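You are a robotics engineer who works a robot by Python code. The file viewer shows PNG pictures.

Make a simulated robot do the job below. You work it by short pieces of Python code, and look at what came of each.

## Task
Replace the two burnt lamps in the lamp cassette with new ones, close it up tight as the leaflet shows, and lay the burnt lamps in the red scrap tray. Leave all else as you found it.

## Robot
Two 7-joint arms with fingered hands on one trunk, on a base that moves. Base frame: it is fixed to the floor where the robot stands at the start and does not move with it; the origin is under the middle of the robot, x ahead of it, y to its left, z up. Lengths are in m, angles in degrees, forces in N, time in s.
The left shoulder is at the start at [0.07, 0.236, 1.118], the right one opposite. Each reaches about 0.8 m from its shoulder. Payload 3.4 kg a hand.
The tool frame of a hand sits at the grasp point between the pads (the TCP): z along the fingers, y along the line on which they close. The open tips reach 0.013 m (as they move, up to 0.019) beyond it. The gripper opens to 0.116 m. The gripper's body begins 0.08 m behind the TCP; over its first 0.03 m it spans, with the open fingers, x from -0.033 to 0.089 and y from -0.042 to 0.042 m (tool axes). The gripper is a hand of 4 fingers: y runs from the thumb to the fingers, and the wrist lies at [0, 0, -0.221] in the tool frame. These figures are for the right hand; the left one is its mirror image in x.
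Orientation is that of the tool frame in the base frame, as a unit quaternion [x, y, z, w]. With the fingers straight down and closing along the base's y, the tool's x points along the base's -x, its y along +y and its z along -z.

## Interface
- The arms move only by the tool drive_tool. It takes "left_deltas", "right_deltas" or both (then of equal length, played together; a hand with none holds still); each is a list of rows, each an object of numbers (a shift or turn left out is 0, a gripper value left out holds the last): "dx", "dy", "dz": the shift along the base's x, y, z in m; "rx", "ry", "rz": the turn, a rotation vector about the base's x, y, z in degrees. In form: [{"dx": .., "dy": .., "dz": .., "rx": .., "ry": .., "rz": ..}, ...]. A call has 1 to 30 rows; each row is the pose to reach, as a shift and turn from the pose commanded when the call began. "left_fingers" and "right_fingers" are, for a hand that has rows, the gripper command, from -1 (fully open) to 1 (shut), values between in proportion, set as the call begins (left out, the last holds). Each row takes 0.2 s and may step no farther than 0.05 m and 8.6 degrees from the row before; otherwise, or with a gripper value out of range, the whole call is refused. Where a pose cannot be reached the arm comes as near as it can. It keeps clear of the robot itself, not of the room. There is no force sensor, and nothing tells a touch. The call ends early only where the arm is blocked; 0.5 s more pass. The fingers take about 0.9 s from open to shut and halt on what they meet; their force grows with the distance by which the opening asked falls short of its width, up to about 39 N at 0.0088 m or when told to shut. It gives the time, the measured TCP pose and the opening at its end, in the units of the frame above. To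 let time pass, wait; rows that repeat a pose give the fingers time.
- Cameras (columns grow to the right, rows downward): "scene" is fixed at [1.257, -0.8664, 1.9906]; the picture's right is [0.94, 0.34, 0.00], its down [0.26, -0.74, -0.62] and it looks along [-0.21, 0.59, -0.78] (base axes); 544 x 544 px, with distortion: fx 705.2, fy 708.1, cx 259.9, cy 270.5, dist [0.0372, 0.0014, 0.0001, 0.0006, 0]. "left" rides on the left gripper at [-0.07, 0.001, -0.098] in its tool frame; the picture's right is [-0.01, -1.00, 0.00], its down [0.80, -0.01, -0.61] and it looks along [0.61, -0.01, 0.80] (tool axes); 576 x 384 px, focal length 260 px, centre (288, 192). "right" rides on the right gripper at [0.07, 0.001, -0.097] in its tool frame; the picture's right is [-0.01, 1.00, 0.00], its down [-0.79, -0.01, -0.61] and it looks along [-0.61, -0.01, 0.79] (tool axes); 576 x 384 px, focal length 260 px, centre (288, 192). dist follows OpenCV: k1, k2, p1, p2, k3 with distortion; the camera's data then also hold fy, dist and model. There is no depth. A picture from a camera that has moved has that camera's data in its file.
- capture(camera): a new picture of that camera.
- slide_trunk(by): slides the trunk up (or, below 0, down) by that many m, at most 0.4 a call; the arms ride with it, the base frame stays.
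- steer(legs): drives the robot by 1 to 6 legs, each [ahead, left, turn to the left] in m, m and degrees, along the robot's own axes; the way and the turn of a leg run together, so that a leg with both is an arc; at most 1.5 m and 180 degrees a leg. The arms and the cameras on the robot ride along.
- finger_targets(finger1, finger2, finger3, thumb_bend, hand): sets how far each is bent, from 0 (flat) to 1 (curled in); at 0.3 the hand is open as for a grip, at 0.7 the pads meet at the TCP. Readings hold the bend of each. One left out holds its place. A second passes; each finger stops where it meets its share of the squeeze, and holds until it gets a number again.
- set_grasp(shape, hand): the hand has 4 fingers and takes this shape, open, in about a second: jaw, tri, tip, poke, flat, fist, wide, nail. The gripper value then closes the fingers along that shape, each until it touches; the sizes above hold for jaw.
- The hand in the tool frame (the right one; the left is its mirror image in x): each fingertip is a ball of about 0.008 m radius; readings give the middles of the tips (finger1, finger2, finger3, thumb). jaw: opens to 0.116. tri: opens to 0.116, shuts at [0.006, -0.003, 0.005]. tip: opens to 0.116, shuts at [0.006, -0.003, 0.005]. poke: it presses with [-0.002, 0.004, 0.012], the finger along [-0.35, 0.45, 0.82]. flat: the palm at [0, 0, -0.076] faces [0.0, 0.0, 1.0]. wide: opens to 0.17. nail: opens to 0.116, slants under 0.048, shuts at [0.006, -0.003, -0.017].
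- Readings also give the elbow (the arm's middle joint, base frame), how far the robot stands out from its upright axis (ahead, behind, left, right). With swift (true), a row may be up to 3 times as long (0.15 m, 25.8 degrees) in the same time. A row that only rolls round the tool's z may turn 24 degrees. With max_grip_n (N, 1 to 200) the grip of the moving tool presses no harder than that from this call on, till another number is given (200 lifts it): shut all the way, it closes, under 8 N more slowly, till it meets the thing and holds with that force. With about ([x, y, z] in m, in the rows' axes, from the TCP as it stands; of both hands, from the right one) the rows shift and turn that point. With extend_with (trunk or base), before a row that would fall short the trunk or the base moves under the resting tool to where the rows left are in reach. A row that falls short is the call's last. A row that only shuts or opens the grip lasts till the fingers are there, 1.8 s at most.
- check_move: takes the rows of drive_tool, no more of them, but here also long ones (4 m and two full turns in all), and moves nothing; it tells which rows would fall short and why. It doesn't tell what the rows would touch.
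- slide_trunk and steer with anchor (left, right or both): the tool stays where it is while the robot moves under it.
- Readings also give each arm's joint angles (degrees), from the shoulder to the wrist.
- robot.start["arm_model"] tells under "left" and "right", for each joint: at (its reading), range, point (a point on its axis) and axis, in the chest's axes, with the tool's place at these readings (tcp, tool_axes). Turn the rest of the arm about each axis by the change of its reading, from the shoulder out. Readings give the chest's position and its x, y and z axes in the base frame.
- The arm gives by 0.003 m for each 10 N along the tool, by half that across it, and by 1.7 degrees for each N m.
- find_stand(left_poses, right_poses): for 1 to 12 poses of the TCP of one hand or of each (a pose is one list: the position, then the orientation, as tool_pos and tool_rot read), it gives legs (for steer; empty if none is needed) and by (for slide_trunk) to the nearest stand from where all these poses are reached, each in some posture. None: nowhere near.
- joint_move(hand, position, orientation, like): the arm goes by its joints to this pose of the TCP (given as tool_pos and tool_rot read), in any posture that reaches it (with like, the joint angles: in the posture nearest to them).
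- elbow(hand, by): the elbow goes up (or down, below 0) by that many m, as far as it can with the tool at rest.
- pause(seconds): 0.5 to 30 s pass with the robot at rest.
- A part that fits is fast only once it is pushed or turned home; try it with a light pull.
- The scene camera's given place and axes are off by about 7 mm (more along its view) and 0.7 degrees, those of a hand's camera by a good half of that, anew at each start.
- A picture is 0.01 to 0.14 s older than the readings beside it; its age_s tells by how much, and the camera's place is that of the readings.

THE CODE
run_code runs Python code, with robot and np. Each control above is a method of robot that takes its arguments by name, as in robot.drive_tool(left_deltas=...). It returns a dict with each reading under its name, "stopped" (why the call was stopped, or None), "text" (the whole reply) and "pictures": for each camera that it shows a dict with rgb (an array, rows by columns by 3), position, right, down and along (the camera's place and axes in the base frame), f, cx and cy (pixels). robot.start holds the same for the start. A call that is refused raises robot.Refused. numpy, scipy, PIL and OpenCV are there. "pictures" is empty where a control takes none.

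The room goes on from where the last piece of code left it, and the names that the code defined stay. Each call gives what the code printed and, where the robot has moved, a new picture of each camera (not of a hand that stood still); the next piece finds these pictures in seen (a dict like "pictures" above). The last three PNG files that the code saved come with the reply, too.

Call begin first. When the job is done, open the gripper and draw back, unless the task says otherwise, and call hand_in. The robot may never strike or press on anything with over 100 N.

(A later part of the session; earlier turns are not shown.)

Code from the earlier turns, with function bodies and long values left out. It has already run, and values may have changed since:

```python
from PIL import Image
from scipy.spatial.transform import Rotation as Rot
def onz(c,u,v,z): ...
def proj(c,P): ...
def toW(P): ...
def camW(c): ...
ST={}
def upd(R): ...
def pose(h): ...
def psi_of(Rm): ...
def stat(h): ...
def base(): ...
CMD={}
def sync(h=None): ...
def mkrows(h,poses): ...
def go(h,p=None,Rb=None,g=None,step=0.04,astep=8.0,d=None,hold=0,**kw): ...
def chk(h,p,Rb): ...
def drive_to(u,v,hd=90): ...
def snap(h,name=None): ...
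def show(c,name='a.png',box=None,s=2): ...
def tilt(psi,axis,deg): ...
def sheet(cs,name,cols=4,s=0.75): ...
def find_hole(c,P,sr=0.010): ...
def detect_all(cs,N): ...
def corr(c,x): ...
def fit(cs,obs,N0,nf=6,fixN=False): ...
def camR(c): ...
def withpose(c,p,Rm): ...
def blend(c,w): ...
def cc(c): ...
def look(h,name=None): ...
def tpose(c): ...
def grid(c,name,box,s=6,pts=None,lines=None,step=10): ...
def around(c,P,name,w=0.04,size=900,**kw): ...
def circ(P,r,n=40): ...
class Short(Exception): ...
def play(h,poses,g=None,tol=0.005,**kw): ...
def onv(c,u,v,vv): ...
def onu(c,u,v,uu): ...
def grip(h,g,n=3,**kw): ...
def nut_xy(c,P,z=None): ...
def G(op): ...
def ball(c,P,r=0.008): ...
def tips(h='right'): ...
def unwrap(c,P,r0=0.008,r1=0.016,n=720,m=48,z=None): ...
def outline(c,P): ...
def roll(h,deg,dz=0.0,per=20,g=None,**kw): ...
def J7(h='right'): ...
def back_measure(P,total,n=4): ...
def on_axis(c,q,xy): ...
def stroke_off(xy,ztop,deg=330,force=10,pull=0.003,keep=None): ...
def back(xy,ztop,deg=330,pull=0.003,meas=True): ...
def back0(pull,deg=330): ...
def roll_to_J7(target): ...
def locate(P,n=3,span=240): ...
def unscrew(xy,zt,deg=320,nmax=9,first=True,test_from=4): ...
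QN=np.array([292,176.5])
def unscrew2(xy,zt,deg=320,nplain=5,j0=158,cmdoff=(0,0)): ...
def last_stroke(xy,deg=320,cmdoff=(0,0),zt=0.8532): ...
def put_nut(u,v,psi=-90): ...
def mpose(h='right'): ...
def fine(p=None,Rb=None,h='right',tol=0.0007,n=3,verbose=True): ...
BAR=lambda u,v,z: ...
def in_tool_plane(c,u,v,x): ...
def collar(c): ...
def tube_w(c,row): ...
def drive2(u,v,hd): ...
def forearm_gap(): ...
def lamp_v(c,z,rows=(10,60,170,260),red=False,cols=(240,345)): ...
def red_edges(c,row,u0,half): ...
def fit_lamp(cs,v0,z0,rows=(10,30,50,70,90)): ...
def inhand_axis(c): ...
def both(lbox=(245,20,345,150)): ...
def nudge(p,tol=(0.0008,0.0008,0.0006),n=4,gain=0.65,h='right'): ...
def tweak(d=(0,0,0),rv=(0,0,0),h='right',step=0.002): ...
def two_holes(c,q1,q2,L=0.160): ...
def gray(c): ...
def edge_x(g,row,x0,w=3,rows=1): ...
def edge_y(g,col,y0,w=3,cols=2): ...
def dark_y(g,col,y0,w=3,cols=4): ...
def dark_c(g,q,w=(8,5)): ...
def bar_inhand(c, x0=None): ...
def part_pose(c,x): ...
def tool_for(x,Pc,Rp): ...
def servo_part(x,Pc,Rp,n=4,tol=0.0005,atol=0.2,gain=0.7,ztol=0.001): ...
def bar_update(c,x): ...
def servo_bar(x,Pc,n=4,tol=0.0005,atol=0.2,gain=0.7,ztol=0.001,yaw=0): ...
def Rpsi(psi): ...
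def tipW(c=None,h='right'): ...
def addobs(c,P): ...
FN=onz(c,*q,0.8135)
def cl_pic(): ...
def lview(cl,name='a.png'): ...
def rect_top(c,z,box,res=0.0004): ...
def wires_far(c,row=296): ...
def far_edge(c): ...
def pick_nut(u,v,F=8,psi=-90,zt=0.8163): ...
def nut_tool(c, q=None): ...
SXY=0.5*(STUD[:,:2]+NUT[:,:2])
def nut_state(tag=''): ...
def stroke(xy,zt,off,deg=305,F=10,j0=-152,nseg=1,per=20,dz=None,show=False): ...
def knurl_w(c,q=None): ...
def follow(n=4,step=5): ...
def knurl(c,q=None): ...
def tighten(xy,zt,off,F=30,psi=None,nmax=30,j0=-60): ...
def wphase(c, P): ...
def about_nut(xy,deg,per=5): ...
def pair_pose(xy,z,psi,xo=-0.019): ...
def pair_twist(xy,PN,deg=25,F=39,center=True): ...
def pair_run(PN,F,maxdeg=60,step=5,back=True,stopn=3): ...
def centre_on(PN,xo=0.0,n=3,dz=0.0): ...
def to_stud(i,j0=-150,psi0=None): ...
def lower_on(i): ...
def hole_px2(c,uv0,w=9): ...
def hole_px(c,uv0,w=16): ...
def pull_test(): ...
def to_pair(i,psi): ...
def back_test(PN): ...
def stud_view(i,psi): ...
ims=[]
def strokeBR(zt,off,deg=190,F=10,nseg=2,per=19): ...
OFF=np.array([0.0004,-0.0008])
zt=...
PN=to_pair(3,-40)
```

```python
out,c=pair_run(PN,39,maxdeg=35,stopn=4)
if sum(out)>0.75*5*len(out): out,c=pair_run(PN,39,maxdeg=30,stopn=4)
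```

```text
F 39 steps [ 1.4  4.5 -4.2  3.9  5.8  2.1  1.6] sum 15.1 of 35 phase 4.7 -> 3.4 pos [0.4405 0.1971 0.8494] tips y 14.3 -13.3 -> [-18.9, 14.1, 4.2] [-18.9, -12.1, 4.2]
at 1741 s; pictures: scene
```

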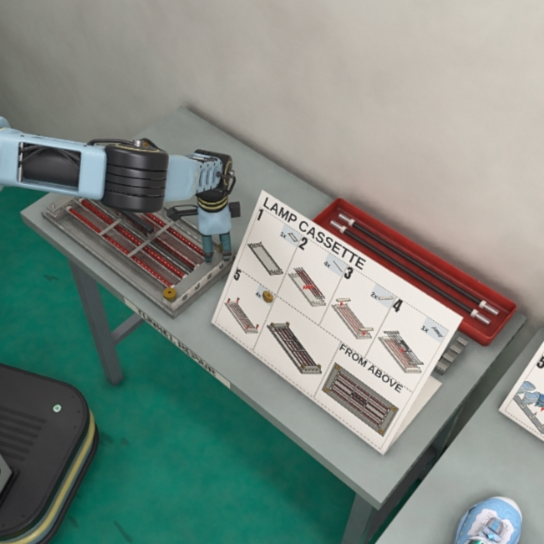

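```python
go('right',d=[0,0,0.02],step=0.008); go('right',d=[0,0,0.04],step=0.02)
go('right',[0.30,0.22,0.93],-80,step=0.04); go('right',[0.15,0.27,0.94],-120,step=0.04)
R=upd(robot.slide_trunk(by=-0.07)); sync(); base(); stat('right')
PINCH=np.array([-0.019,0,-0.018])
def flip_pose(P,th,psi=-120):
    Rm=Rpsi(psi)*Rot.from_euler('y',th,degrees=True); return np.array(P)-Rm.apply(PINCH),Rm
def chk_path(poses):
    R=robot.check_move(right_deltas=mkrows('right',poses)); print(R['text'][:600]); return R
for spot in ([0.13,0.36],[0.13,0.40]):
  for psi in (-120,-135):
    print(spot,psi)
    chk_path([flip_pose([0.046,0.3246,0.84],0,psi),flip_pose([0.046,0.3246,0.809],0,psi),flip_pose([*spot,0.83],0,psi)]+[flip_pose([*spot,0.83],t,psi) for t in (20,40,60,78)]+[flip_pose([*spot,0.813],78,psi),flip_pose([*spot,0.813],0,psi)])
```

```text
base [ 0.0746 -0.3337  0.    ] 113.89999999999999 chest [ 0.0742 -0.3312  1.1872] [-0.695, 0.245]
right p [0.1498 0.2704 0.8697] psi -120.2 z [ 0.002 -0.002 -1.   ] open 0.0346 J [44.6, 43.3, -39.1, 84.6, 56.7, -100.8, 77.5] elb [0.356 0.048 1.056] stop None
[0.13, 0.36] -120
right hand would fall short: row 2, 3 (row 2: the arm is stretched; short by 0.011 m and 0.0 degrees; the last pose is in reach with the trunk moved by -0.05 m; with extend_with the robot looks for a place from which the rows are in reach)
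right fingertips at the last pose, as now bent (base frame): [[0.655, 0.347, 0.79], [0.678, 0.317, 0.79], [0.639, 0.286, 0.791], [0.616, 0.316, 0.791]]
[0.13, 0.36] -135
right hand would fall short: row 2, 3, 9 (row 2: the arm is stretched; short by 0.02 m and 0.0 degrees; the last pose is in reach with the trunk moved by -0.05 m; with extend_with the robot looks for a place from which the rows are in reach)
right fingertips at the last pose, as now bent (base frame): [[0.666, 0.346, 0.79], [0.681, 0.311, 0.79], [0.635, 0.292, 0.791], [0.621, 0.327, 0.791]]
[0.13, 0.4] -120
right hand would fall short: row 2, 3, 4, 9 (row 2: the arm is stretched; short by 0.011 m and 0.0 degrees; no clear posture reaches the last pose from here; it does with the base 0.1 m ahead and 0.0 to the left; it does with the tool turned by [30.0, -4.0, 0.0] degrees about the base axes; with extend_with the robot looks for a place from which the rows are in reach)
right fingertips at the last pose, as now bent (base frame): [[0.67, 0.384, 0.79], [0.693, 0.354, 0.79], [0.654, 0.323, 0.791], [0.631, 0.353, 0.791]]
[0.13, 0.4] -135
right hand would fall short: row 2, 3, 4, 9 (row 2: the arm is stretched; short by 0.02 m and 0.0 degrees; no clear posture reaches the last pose from here; it does with the base 0.1 m ahead and 0.0 to the left; it does with the tool turned by [28.0, -11.0, 0.0] degrees about the base axes; with extend_with the robot looks for a place from which the rows are in reach)
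right fingertips at the last pose, as now bent (base frame): [[0.682, 0.383, 0.79], [0.696, 0.348, 0.79], [0.65, 0.329, 0.791], [0.637, 0.364, 0.791]]
at 1748 s; pictures: scene, right, left
```

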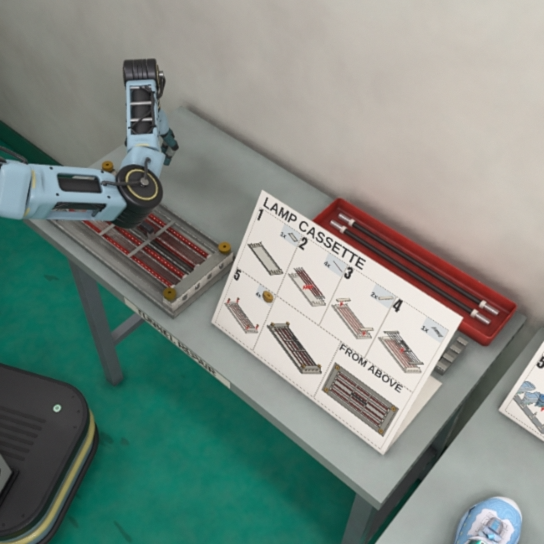

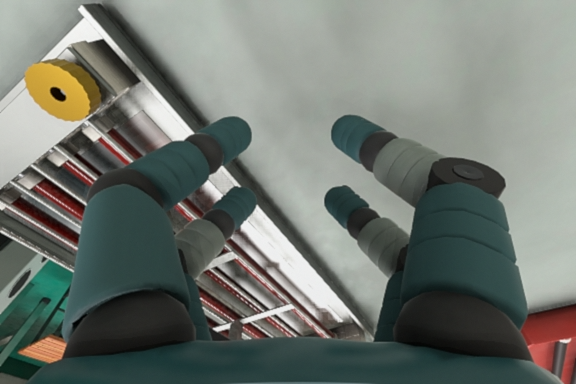

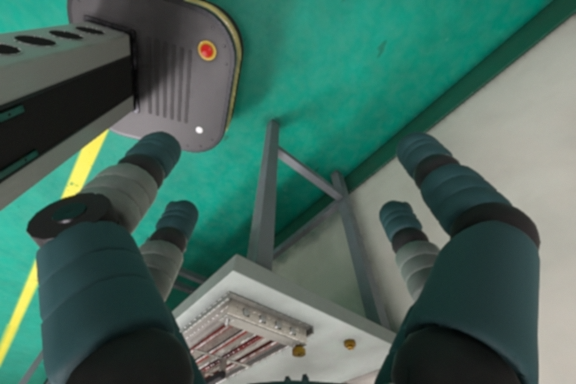

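```python
go('right',d=[0,0,0.04],step=0.02)
drive2(0.10,-0.288,113.9)
for spot in ([0.13,0.35],):
  for psi in (-120,):
    print(spot,psi)
    chk_path([flip_pose([0.046,0.3246,0.84],0,psi),flip_pose([0.046,0.3246,0.809],0,psi),flip_pose([*spot,0.83],0,psi)]+[flip_pose([*spot,0.83],t,psi) for t in (20,40,60,78)]+[flip_pose([*spot,0.813],78,psi),flip_pose([*spot,0.813],0,psi)])
stat('right')
```

```text
base [ 0.0746 -0.3337  0.    ] 113.89999999999999 chest [ 0.0742 -0.3314  1.1875] [-0.695, 0.245]
None
base [ 0.0972 -0.2871  0.    ] 114.0 chest [ 0.0983 -0.284   1.188 ] [-0.694, 0.246]
[0.13, 0.35] -120
every row is in reach
right fingertips at the last pose, as now bent (base frame): [[0.65, 0.338, 0.79], [0.673, 0.308, 0.79], [0.634, 0.277, 0.791], [0.611, 0.308, 0.791]]
right p [0.1742 0.3154 0.9105] psi -120.2 z [ 0.002 -0.002 -1.   ] open 0.0346 J [48.0, 43.5, -37.6, 86.6, 58.4, -106.2, 78.5] elb [0.379 0.099 1.065] stop None
at 1751 s; pictures: scene, right, left
```

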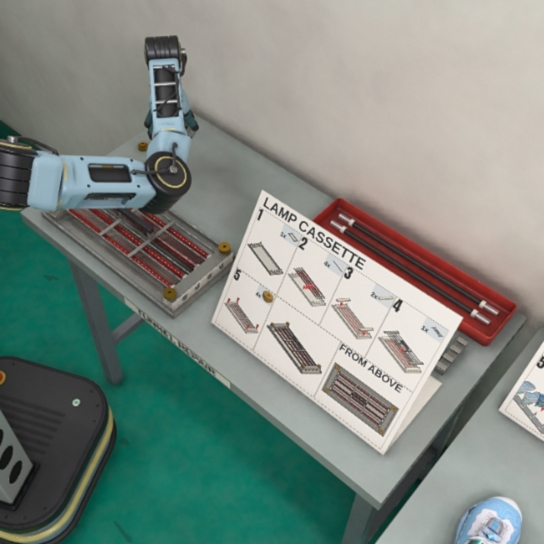

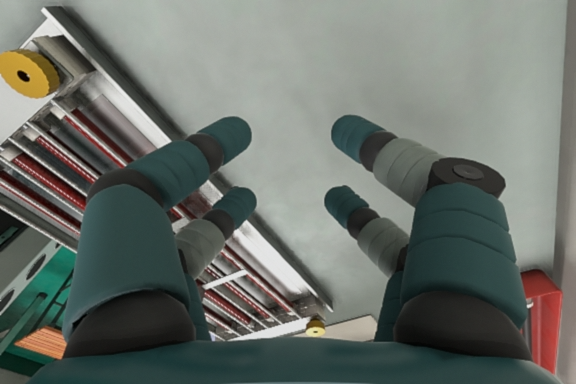

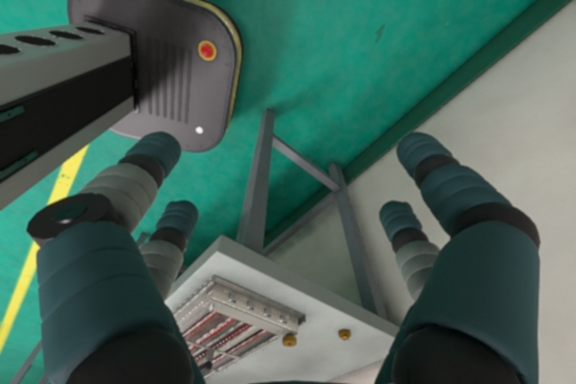

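```python
PSI=-112; SPOT=[0.13,0.355]
R=upd(robot.set_grasp(shape='nail',hand='right')); grip('right',G(0.036),n=3,max_grip_n=5)
def go_flip(P,th0,th1,psi=None,astep=7.0):
    psi=PSI if psi is None else psi
    n=int(max(1,np.ceil(abs(th1-th0)/astep)))
    return play('right',[flip_pose(P,th0+(th1-th0)*i/n,psi) for i in range(1,n+1)])
def arm_pts():
    p,Rm=pose('right'); w=p+Rm.apply([0,0,-0.221]); e=toW(ST['right_elbow']); print('wrist',w.round(3),'elbow',e.round(3),'J',ST['right_joint angles'])
go('right',*flip_pose([*SPOT,0.87],0,PSI)); arm_pts()
for a_,b_ in ((0,30),(30,55),(55,76)):
    go_flip([*SPOT,0.87],a_,b_); arm_pts()
cl=snap('left')
```

```text
wrist [0.112 0.362 1.073] elbow [0.294 0.119 1.065] J [56.3, 27.5, -45.5, 59.2, 50.8, -95.3, 63.5]
wrist [0.21  0.324 1.055] elbow [0.385 0.072 1.028] J [35.5, 41.1, -28.5, 81.6, 64.0, -73.1, 60.0]
wrist [0.274 0.297 1.002] elbow [0.419 0.025 1.   ] J [17.7, 42.8, -14.7, 85.9, 82.7, -52.2, 41.3]
wrist [0.308 0.282 0.938] elbow [ 0.397 -0.009  0.961] J [9.1, 32.4, -1.3, 80.0, 103.8, -50.0, 11.7]
at 1759 s; pictures: scene, right
```

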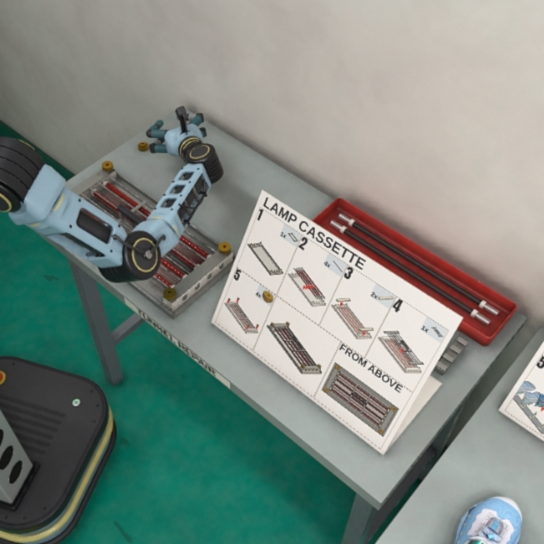

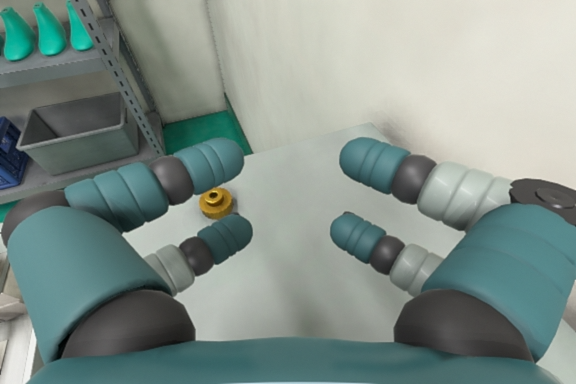

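```python
R=upd(robot.elbow(hand='right',by=0.17)); arm_pts(); forearm_gap()
go('right',*flip_pose([*SPOT,0.835],76,PSI),step=0.01); arm_pts()
cs=snap('scene'); grid(cs,'a.png',(60,80,300,330),s=4,step=50)
cl=snap('left'); grid(cl,'b.png',(200,260,420,384),s=5,step=50)
```

```text
wrist [0.308 0.283 0.938] elbow [0.456 0.038 1.051] J [23.9, 58.1, -43.5, 80.0, 157.2, -30.4, -13.7]
forearm axis to leaflet top 0.150 elbow [0.456 0.038 1.051]
wrist [0.309 0.283 0.903] elbow [0.445 0.03  1.024] J [20.1, 51.2, -37.4, 73.0, 151.0, -35.0, -15.0]
at 1762 s; pictures: scene, right, a.png, b.png
```

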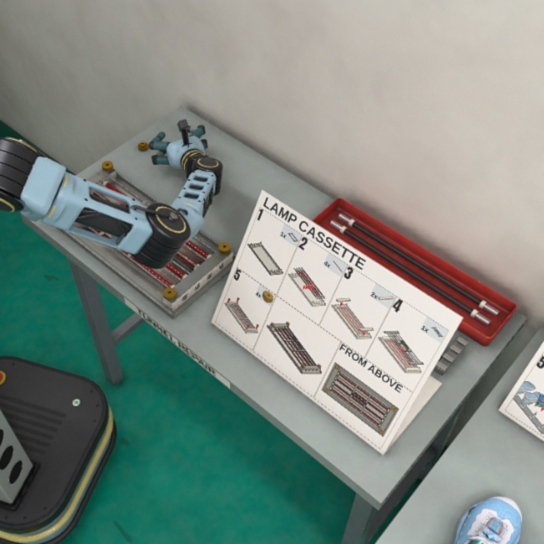

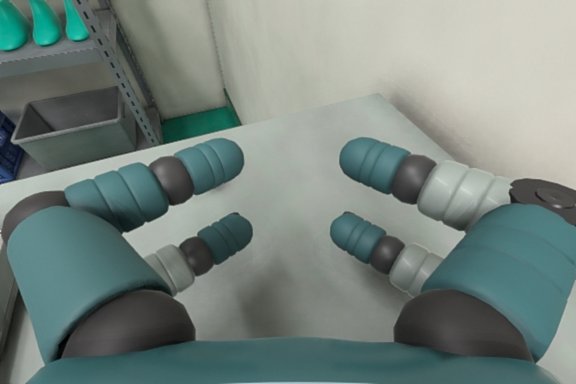

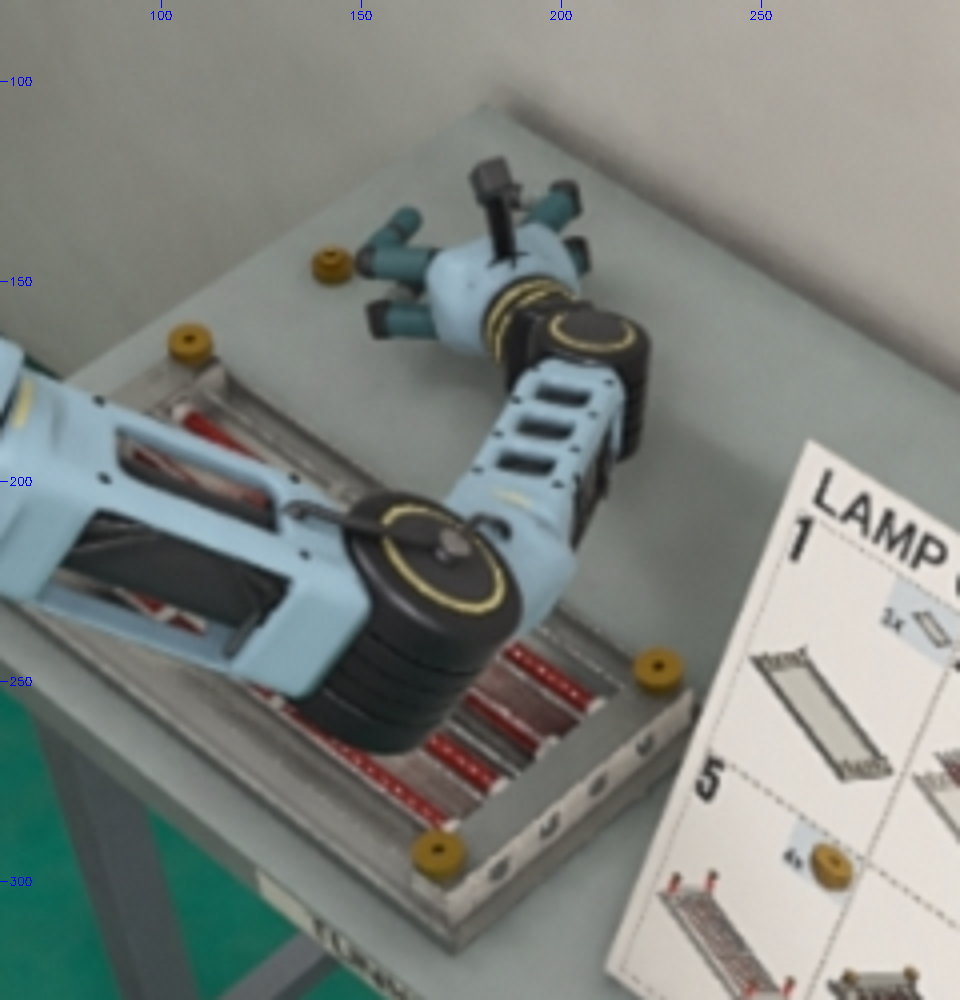

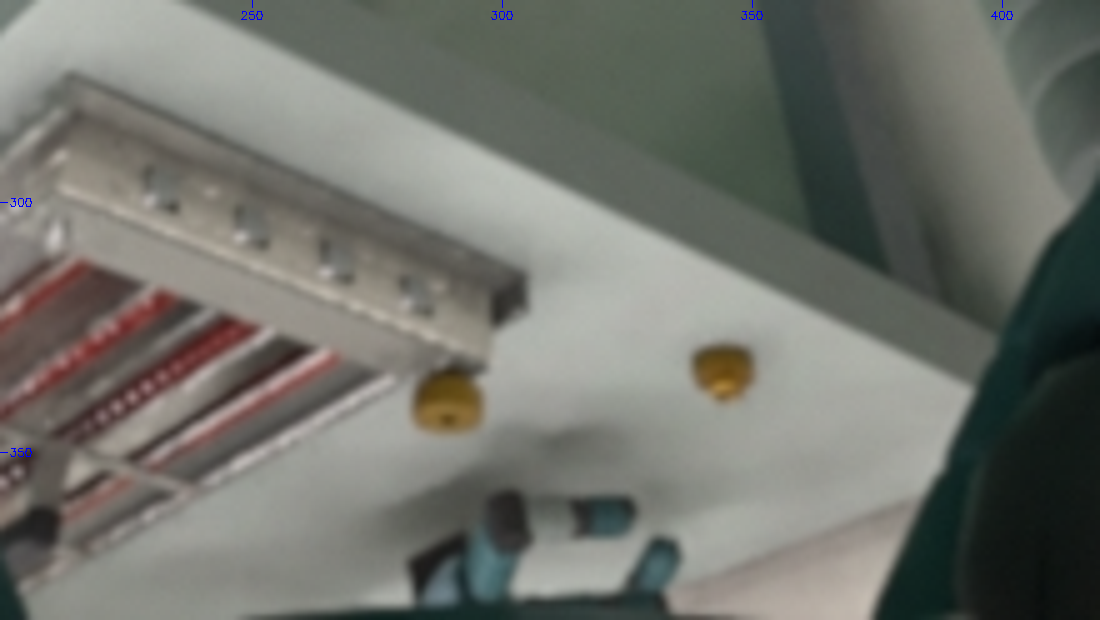

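```python
go('right',*flip_pose([*SPOT,0.86],76,PSI),step=0.015)
go_flip([*SPOT,0.86],76,0); arm_pts()
go('right',*flip_pose([FN[0],FN[1],0.845],0,PSI),step=0.03)
go('right',*flip_pose([FN[0],FN[1],0.822],0,PSI),step=0.01)
def nail_servo(zc,zhole=0.8135,uv=None,n=3,tol=0.0008):
    for k in range(n+1):
        c=look('right'); p,Rm=tpose(c); q=hole_px(c,proj(c,[FN[0],FN[1],zhole])[0],w=14); t=onz(c,*q,zhole)
        e=np.array([t[0],t[1],zc])-(p+Rm.apply(PINCH)); print('  e',(e*1000).round(1),q.round(1))
        if np.abs(e).max()<tol or k==n: break
        go('right',d=e*0.8,step=0.004)
    return c
c=nail_servo(0.8125,n=2)
arm_pts(); grid(c,'a.png',(200,170,380,290),s=5,pts=tipW(c))
```

```text
wrist [0.112 0.363 1.064] elbow [0.312 0.14  1.127] J [74.9, 34.3, -86.2, 57.9, 81.8, -79.4, 69.5]
  e [  0.5  -0.6 -11.1] [290.2 220.7]
  e [ 0.9 -0.6 -1.3] [290.8 236.9]
  e [ 1.1 -0.7 -0.6] [290.7 238.3]
wrist [0.029 0.332 1.016] elbow [0.246 0.13  1.1  ] J [70.2, 19.3, -85.7, 47.0, 77.5, -75.6, 74.1]
at 1770 s; pictures: scene, right, a.png
```

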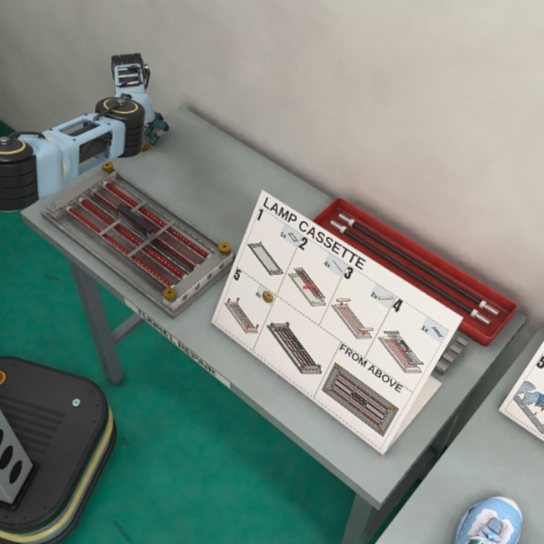

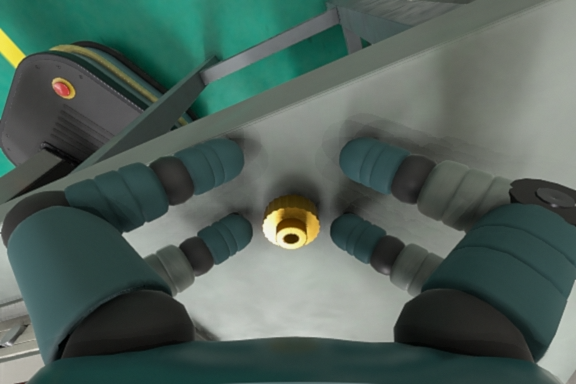

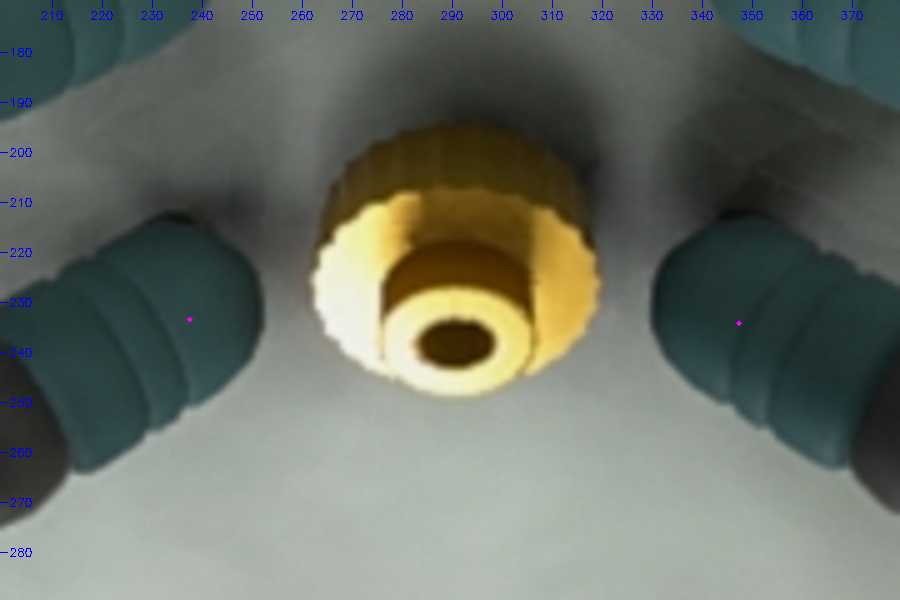

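```python
p,Rm=tpose(c); ex=Rm.apply([1,0,0])
A=onz(c,291.5,193.9,0.8003)-ex*0.01265
print('centre from bottom edge',A,'in tool',Rm.inv().apply(A-p))
for nm,q in (('head top near edge',(291.5,206.7)),):
    print(nm,on_axis(c,q,(A+ex*0.01265)[:2]))
print('hole',on_axis(c,(290.7,238.3),A[:2]))
grid(c,'a.png',(240,180,345,260),s=9,lines=[circ([A[0],A[1],0.8003],0.01265),circ([A[0],A[1],0.8093],0.01265),circ([A[0],A[1],0.8163],0.007)])
```

```text
centre from bottom edge [0.0468 0.3248 0.8004] in tool [-0.0183  0.0003 -0.0053]
head top near edge [0.0351 0.3294 0.809 ]
hole [0.0466 0.3243 0.8152]
at 1770 s; pictures: a.png
```

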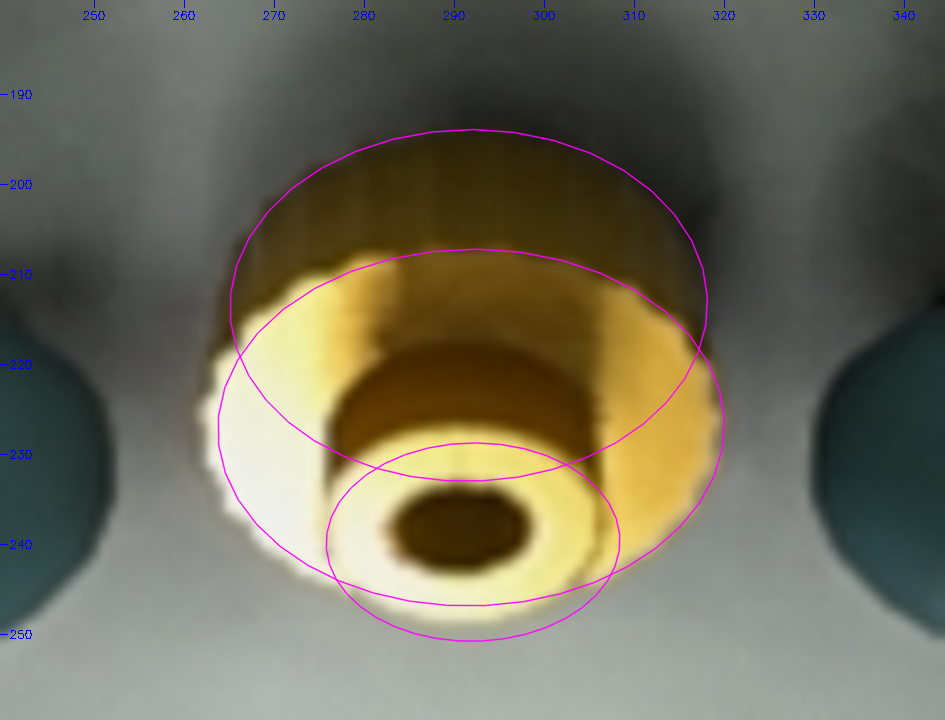

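```python
go('right',d=[0,0,-0.0040],step=0.002)
c=look('right'); print(hole_px(c,(291,243),w=14),tpose(c)[0],CMD['right'][0])
grip('right',1.0,n=3,max_grip_n=5)
c=look('right'); print('shut',hole_px(c,(291,243),w=14),tips())
go('right',d=[0,0,0.016],step=0.008)
c=look('right'); q0=hole_px(c,(291,243),w=14); print('lifted',q0)
ims=[grid(c,None,(220,180,365,280),s=4)]
assert q0[1]>238
go('right',*flip_pose([*SPOT,0.845],0,PSI),step=0.02)
go_flip([*SPOT,0.845],0,40); arm_pts()
c=look('right'); print(hole_px(c,(291,243),w=14)); ims.append(grid(c,None,(220,180,365,280),s=4))
Image.fromarray(np.hstack(ims)).save('a.png')
```

```text
[293.019  241.4779] [0.0287 0.3309 0.792 ] [0.0294 0.3307 0.7902]
shut [291.2818 244.4147] [[18.5, 9.4, -18.3], [-18.7, 18.9, -17.4], [-19.4, -19.6, -17.9], [19.3, -7.7, -17.6]]
lifted [291.1785 244.1347]
wrist [0.238 0.313 1.011] elbow [0.43  0.088 1.099] J [55.5, 58.5, -72.9, 81.8, 96.1, -39.0, 55.6]
[291.1375 243.4725]
at 1777 s; pictures: scene, right, a.png
```

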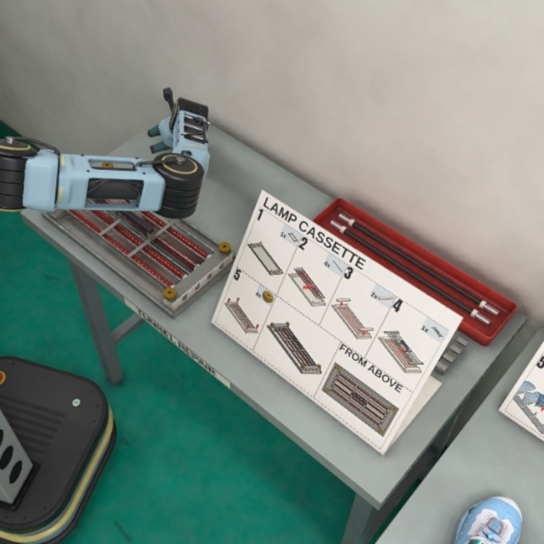

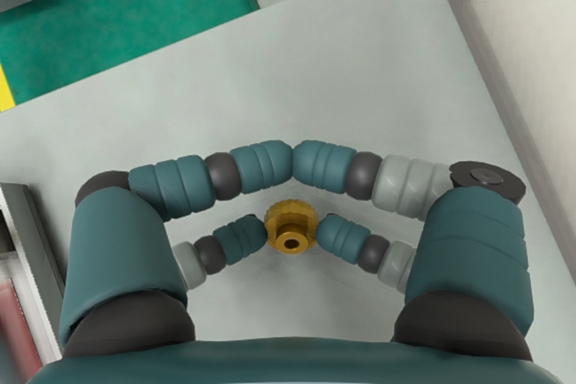

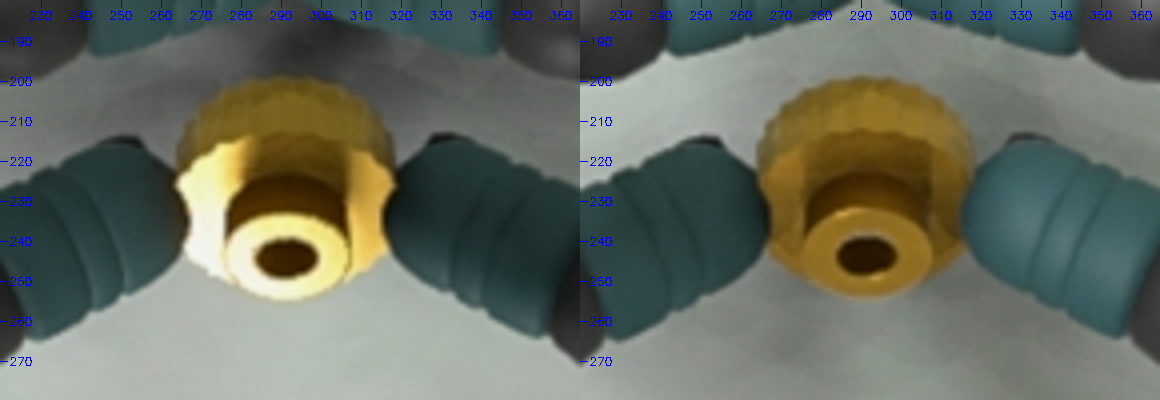

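```python
go_flip([*SPOT,0.845],40,78); arm_pts()
e=toW(ST['right_elbow'])
assert e[2]>1.0
go('right',*flip_pose([*SPOT,0.8205],78,PSI),step=0.008); arm_pts()
c=look('right'); p,Rm=tpose(c); Pp=p+Rm.apply(PINCH); print(hole_px(c,(291,243),w=14),Pp); ims=[grid(c,None,(220,180,365,280),s=4)]
go('right',d=[0,0,0.8142-Pp[2]],step=0.003)
c=look('right'); p,Rm=tpose(c); Pp=p+Rm.apply(PINCH); print(hole_px(c,(291,243),w=14),Pp); ims.append(grid(c,None,(220,180,365,280),s=4))
Image.fromarray(np.hstack(ims)).save('a.png')
```

```text
wrist [0.31  0.281 0.905] elbow [0.432 0.02  1.006] J [15.8, 47.7, -28.6, 73.7, 143.5, -37.1, -11.4]
wrist [0.312 0.282 0.881] elbow [0.419 0.018 0.994] J [15.2, 43.1, -25.7, 68.3, 140.7, -40.5, -13.9]
[290.9413 242.7765] [0.132  0.355  0.8206]
[291.138  243.2289] [0.1316 0.3556 0.8139]
at 1784 s; pictures: scene, right, a.png
```

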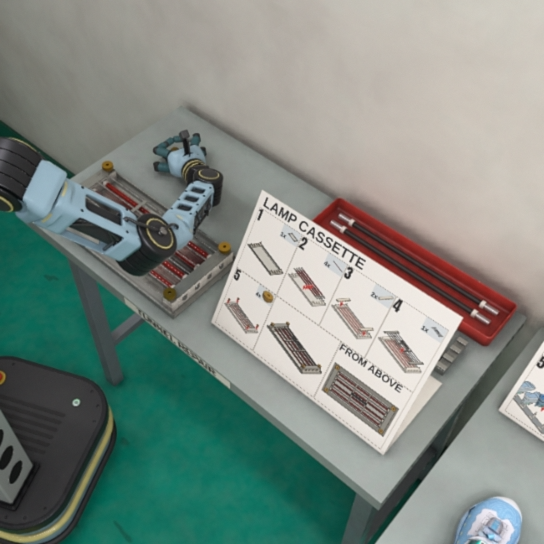

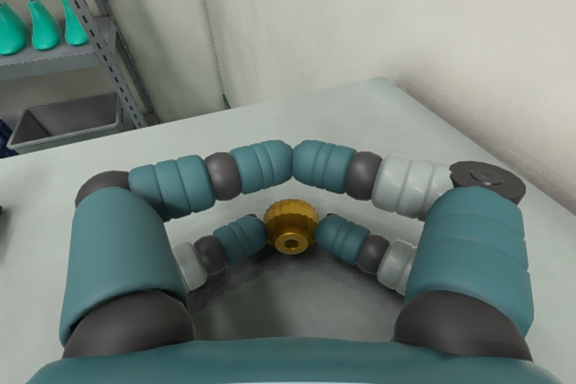

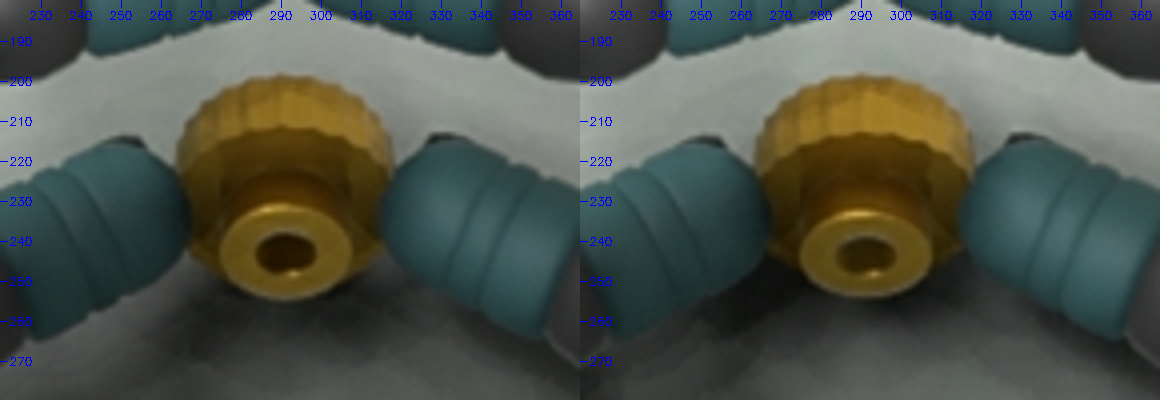

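```python
go('right',d=[0,0,-0.001],step=0.002,hold=1)
c=look('right'); ims=[grid(c,None,(220,180,365,280),s=4)]; print(hole_px(c,(291,245),w=14),tpose(c)[0]+tpose(c)[1].apply(PINCH))
grip('right',G(0.031),n=5)
c=look('right'); ims.append(grid(c,None,(220,180,365,280),s=4)); print(tips())
upd(robot.pause(seconds=1.0))
c=look('right'); ims.append(grid(c,None,(220,180,365,280),s=4))
Image.fromarray(np.vstack([np.hstack(ims[:2]),np.hstack([ims[2],ims[2]*0])])).save('a.png')
```

```text
[291.1955 243.8025] [0.1311 0.3552 0.8131]
[[18.8, 23.7, -16.5], [-19.5, 24.1, -18.0], [-19.1, -23.5, -18.4], [19.2, -24.2, -17.1]]
at 1788 s; pictures: scene, right, a.png
```

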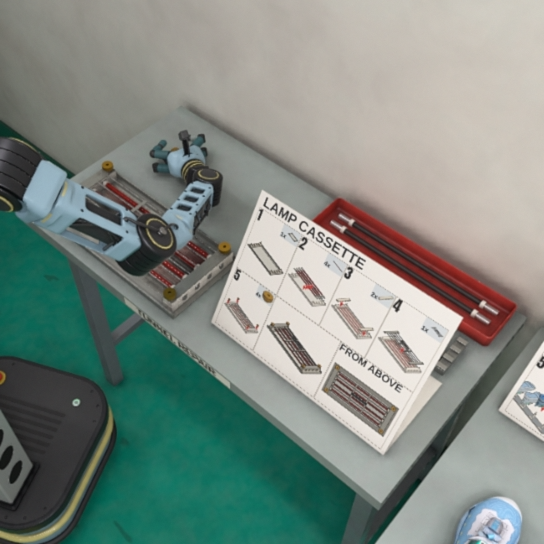

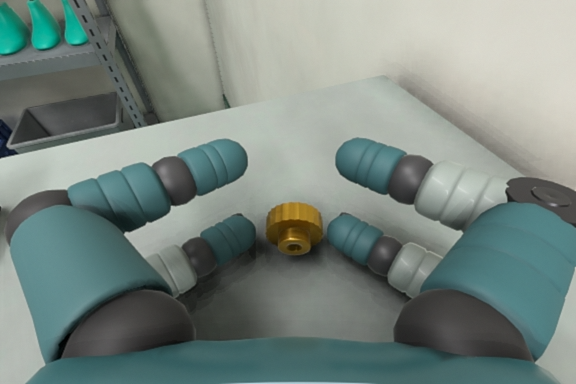

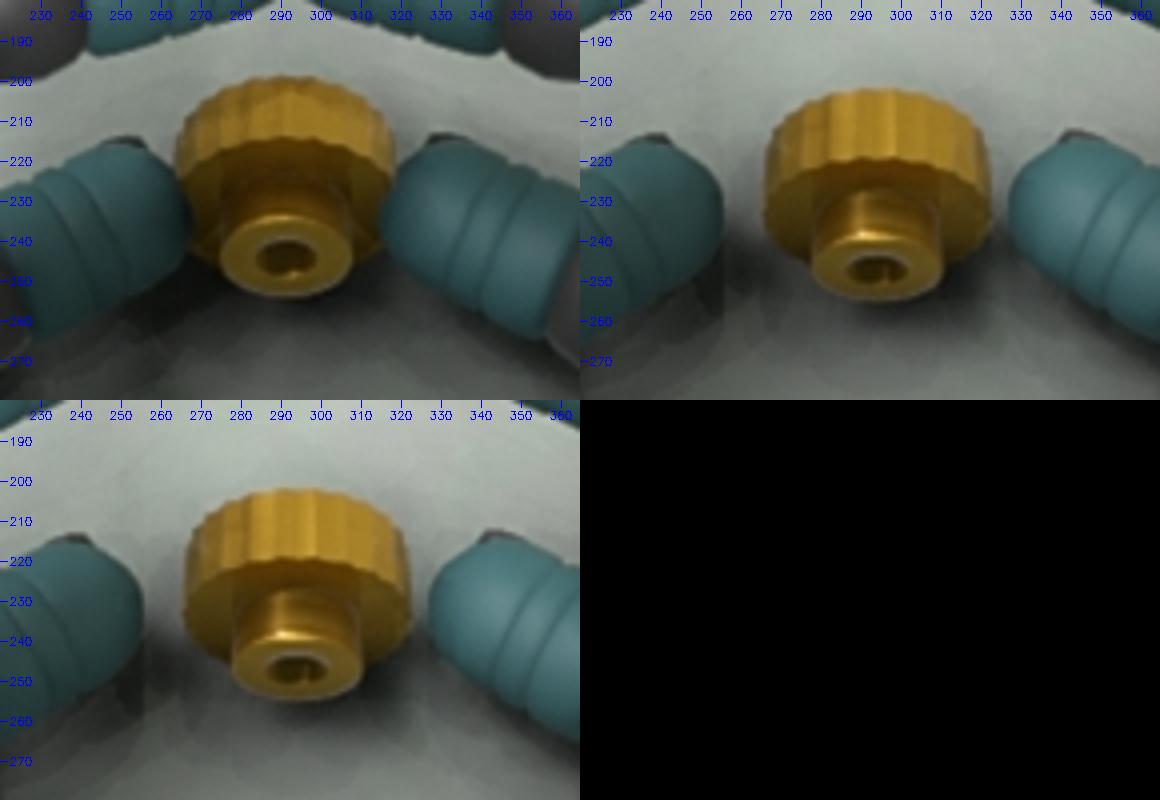

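```python
A1=onz(c,294,201.8,0.8256); A2=onz(c,294,219.5,0.8256); print(A1,A2,np.linalg.norm(A1-A2))
HC=0.5*(A1+A2); HC[2]=0.813
grip('right',G(0.038),n=3)
go('right',*flip_pose([HC[0],HC[1],0.818],78,PSI),step=0.003)
go_flip([HC[0],HC[1],0.818],78,0); arm_pts()
c=look('right'); p,Rm=tpose(c); print(p+Rm.apply(PINCH),HC)
def rim_lines(HC,ax):
    ax=np.array(ax)/np.linalg.norm(ax); s=np.cross(ax,[0,0,1]); t=np.linspace(0,2*np.pi,40)
    return [HC+ax*a+r*(np.outer(np.cos(t),s)+np.outer(np.sin(t),[0,0,1])) for a,r in ((0.0044,0.01265),(-0.0044,0.01265),(0.0044,0.0031))]
grid(c,'a.png',(220,165,365,280),s=7,lines=rim_lines(HC,Rpsi(PSI).apply([1,0,0])),pts=tipW(c))
```

```text
[0.1227 0.3588 0.8256] [0.1311 0.3552 0.8256] 0.009087942254802544
wrist [0.11  0.364 1.02 ] elbow [0.297 0.133 1.099] J [68.2, 29.7, -80.4, 50.1, 76.5, -76.7, 66.1]
[0.1267 0.3568 0.8183] [0.1269 0.357  0.813 ]
at 1793 s; pictures: scene, right, a.png
```

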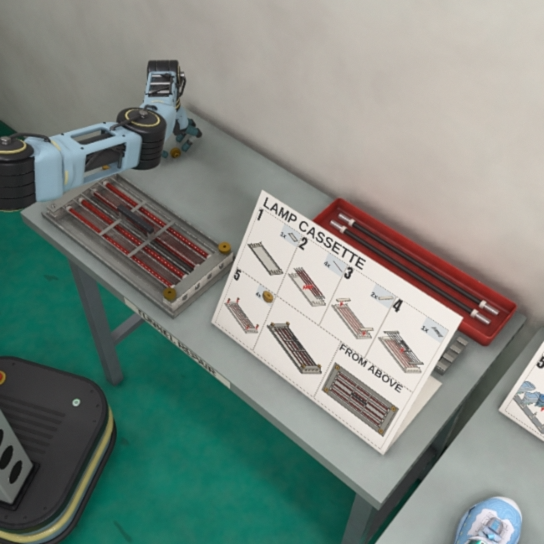

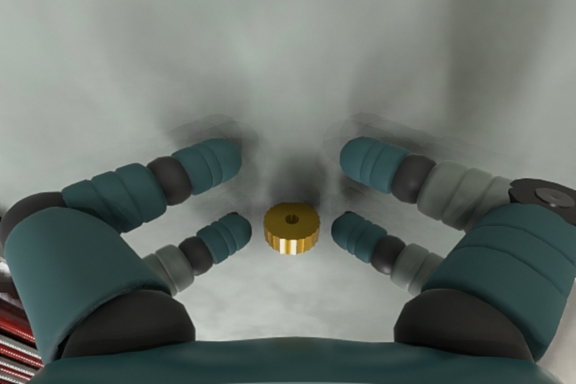

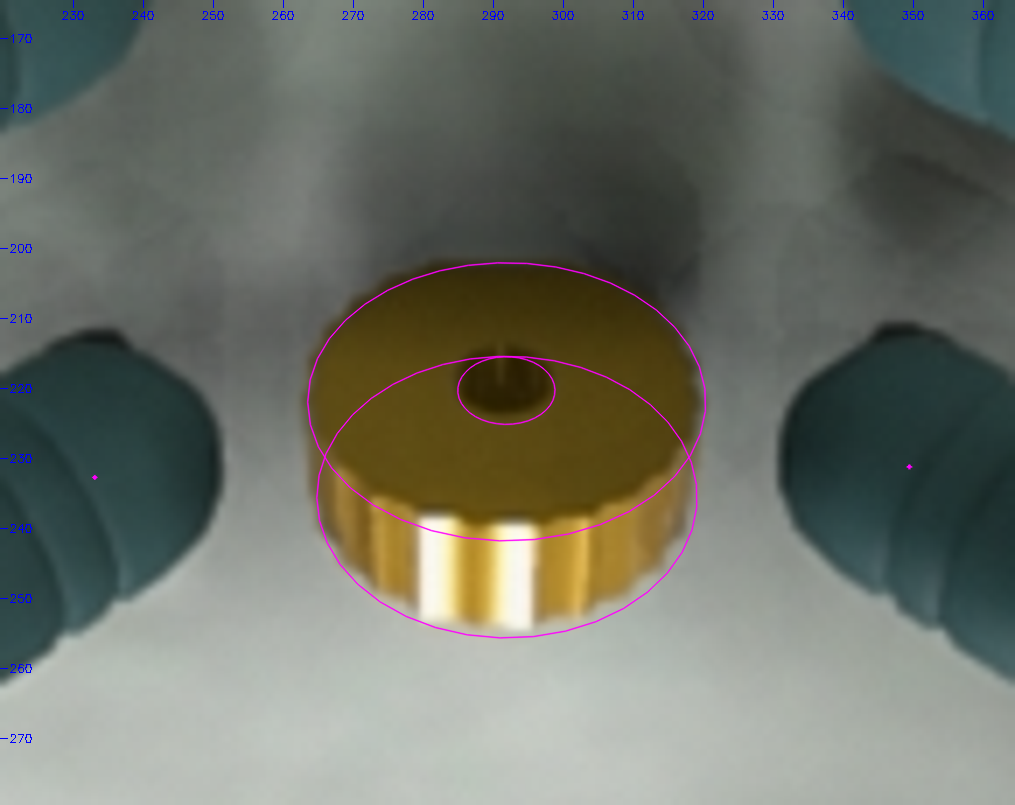

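```python
tgt=HC+Rm.apply([0.0005,0,0]); tgt[2]=0.8130
go('right',d=tgt-(p+Rm.apply(PINCH)),step=0.003)
c=look('right'); p,Rm=tpose(c); print(p+Rm.apply(PINCH)-tgt)
ims=[grid(c,None,(220,180,365,280),s=4,pts=tipW(c))]
grip('right',1.0,n=3,max_grip_n=5)
go('right',d=[0,0,0.008],step=0.004)
c=look('right'); print(tips()); ims.append(grid(c,None,(220,180,365,280),s=4))
Image.fromarray(np.hstack(ims)).save('a.png')
```

```text
[0.0008 0.     0.0008]
[[18.8, 5.4, -17.9], [-18.9, 18.1, -19.0], [-19.1, -17.8, -17.3], [19.2, -6.6, -18.5]]
at 1800 s; pictures: scene, right, a.png
```

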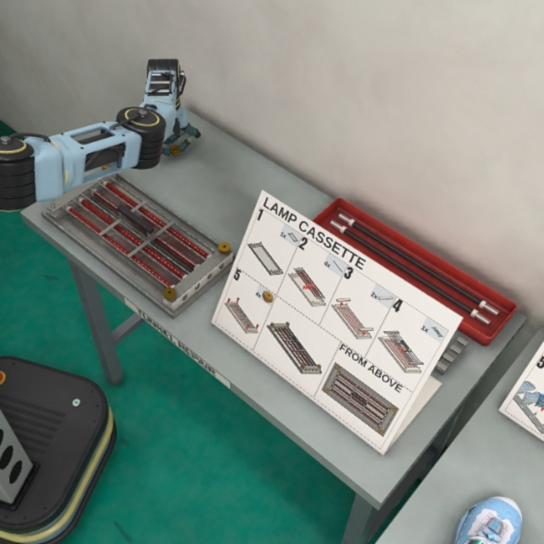

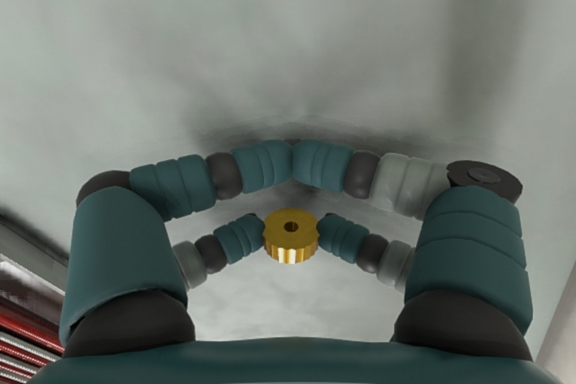

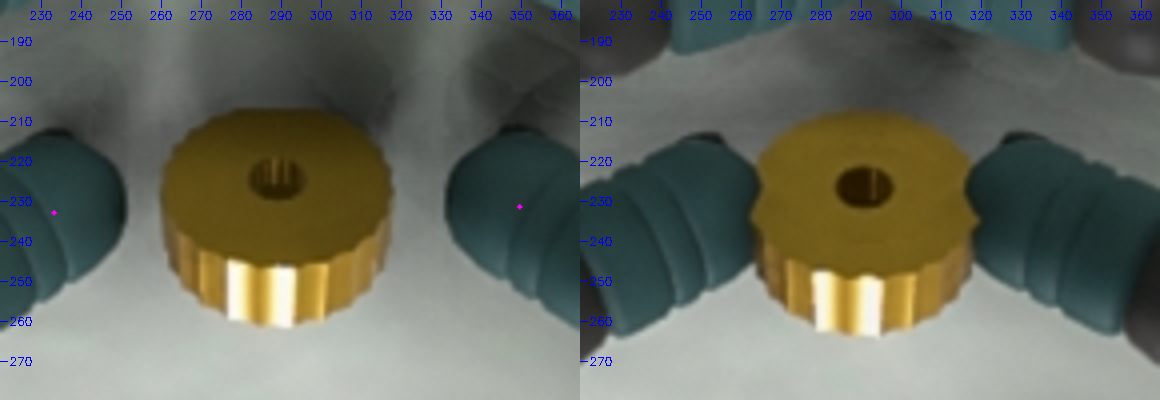

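```python
go('right',*flip_pose([*SPOT,0.832],0,PSI),step=0.008)
go_flip([*SPOT,0.832],0,78); arm_pts()
assert toW(ST['right_elbow'])[2]>0.985
go('right',*flip_pose([*SPOT,0.818],78,PSI),step=0.008); arm_pts()
c=look('right'); p,Rm=tpose(c); Pp=p+Rm.apply(PINCH); print(hole_px(c,(291,226),w=14),Pp); ims=[grid(c,None,(220,180,365,280),s=4)]
go('right',d=[0,0,0.8118-Pp[2]],step=0.003)
c=look('right'); p,Rm=tpose(c); Pp=p+Rm.apply(PINCH); print(hole_px(c,(291,226),w=14),Pp,CMD['right'][0]+CMD['right'][1].apply(PINCH)); ims.append(grid(c,None,(220,180,365,280),s=4))
Image.fromarray(np.hstack(ims)).save('a.png')
```

```text
wrist [0.309 0.281 0.894] elbow [0.428 0.014 0.999] J [15.3, 45.5, -27.0, 71.8, 141.3, -38.3, -11.6]
wrist [0.308 0.282 0.879] elbow [0.419 0.018 0.992] J [15.7, 43.0, -26.5, 68.3, 141.0, -40.0, -14.1]
[290.2217 226.0627] [0.1283 0.3548 0.8186]
[290.1851 226.5586] [0.1311 0.3542 0.8114] [0.13   0.355  0.8112]
at 1806 s; pictures: scene, right, a.png
```

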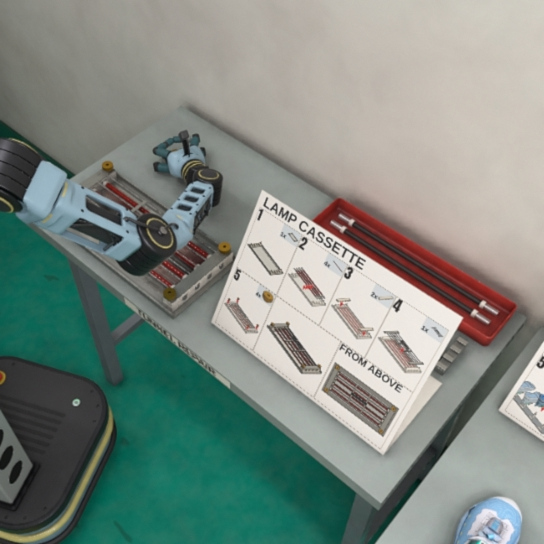

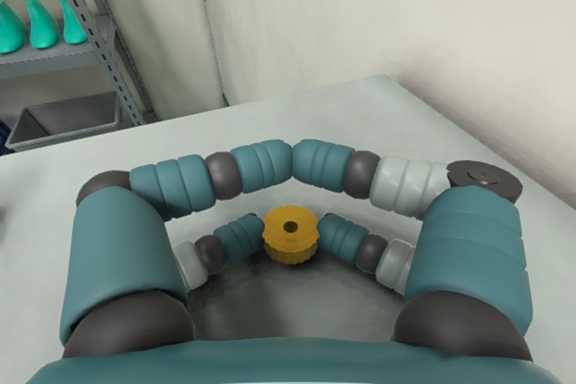

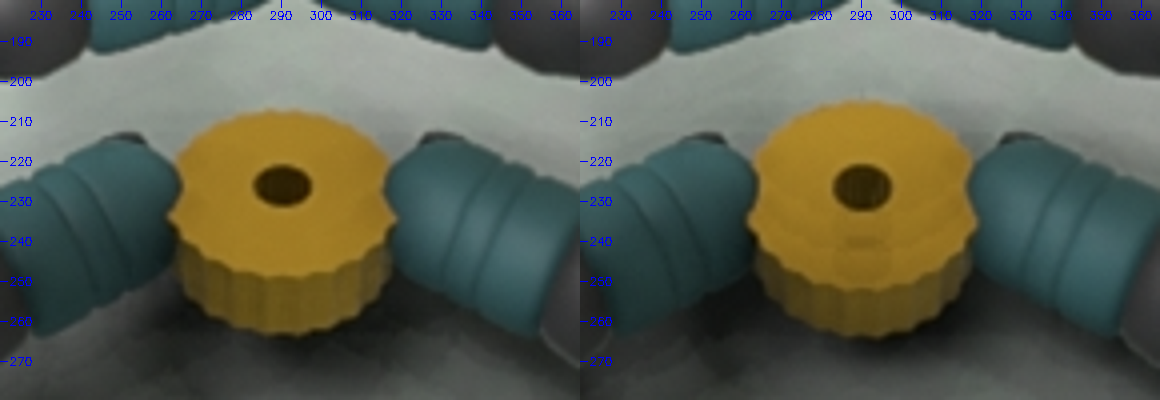

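```python
grip('right',G(0.036),n=5)
c=look('right'); q=hole_px(c,(291,227),w=14); N4=onz(c,*q,0.816); print(N4)
go('right',d=[0,0,0.035],step=0.008)
go_flip([*SPOT,0.85],78,0); arm_pts()
go('right',[N4[0],N4[1]-0.02,0.90],-100,step=0.02)
R=upd(robot.set_grasp(shape='jaw',hand='right')); grip('right',G(0.022),n=3,max_grip_n=8)
r=chk('right',[N4[0],N4[1],0.8163],-90)
c=look('right'); around(c,N4,'a.png',w=0.04,size=600)
```

```text
[0.1298 0.3543 0.816 ]
wrist [0.113 0.362 1.052] elbow [0.314 0.135 1.112] J [70.7, 33.6, -80.0, 57.2, 77.0, -80.6, 68.9]
every row is in reach
right fingertips at the last pose, as now bent (base frame): [[0.645, 0.321, 0.811], [0.68, 0.307, 0.811], [0.665, 0.272, 0.811], [0.63, 0.286, 0.811]]
at 1817 s; pictures: scene, right, a.png
```

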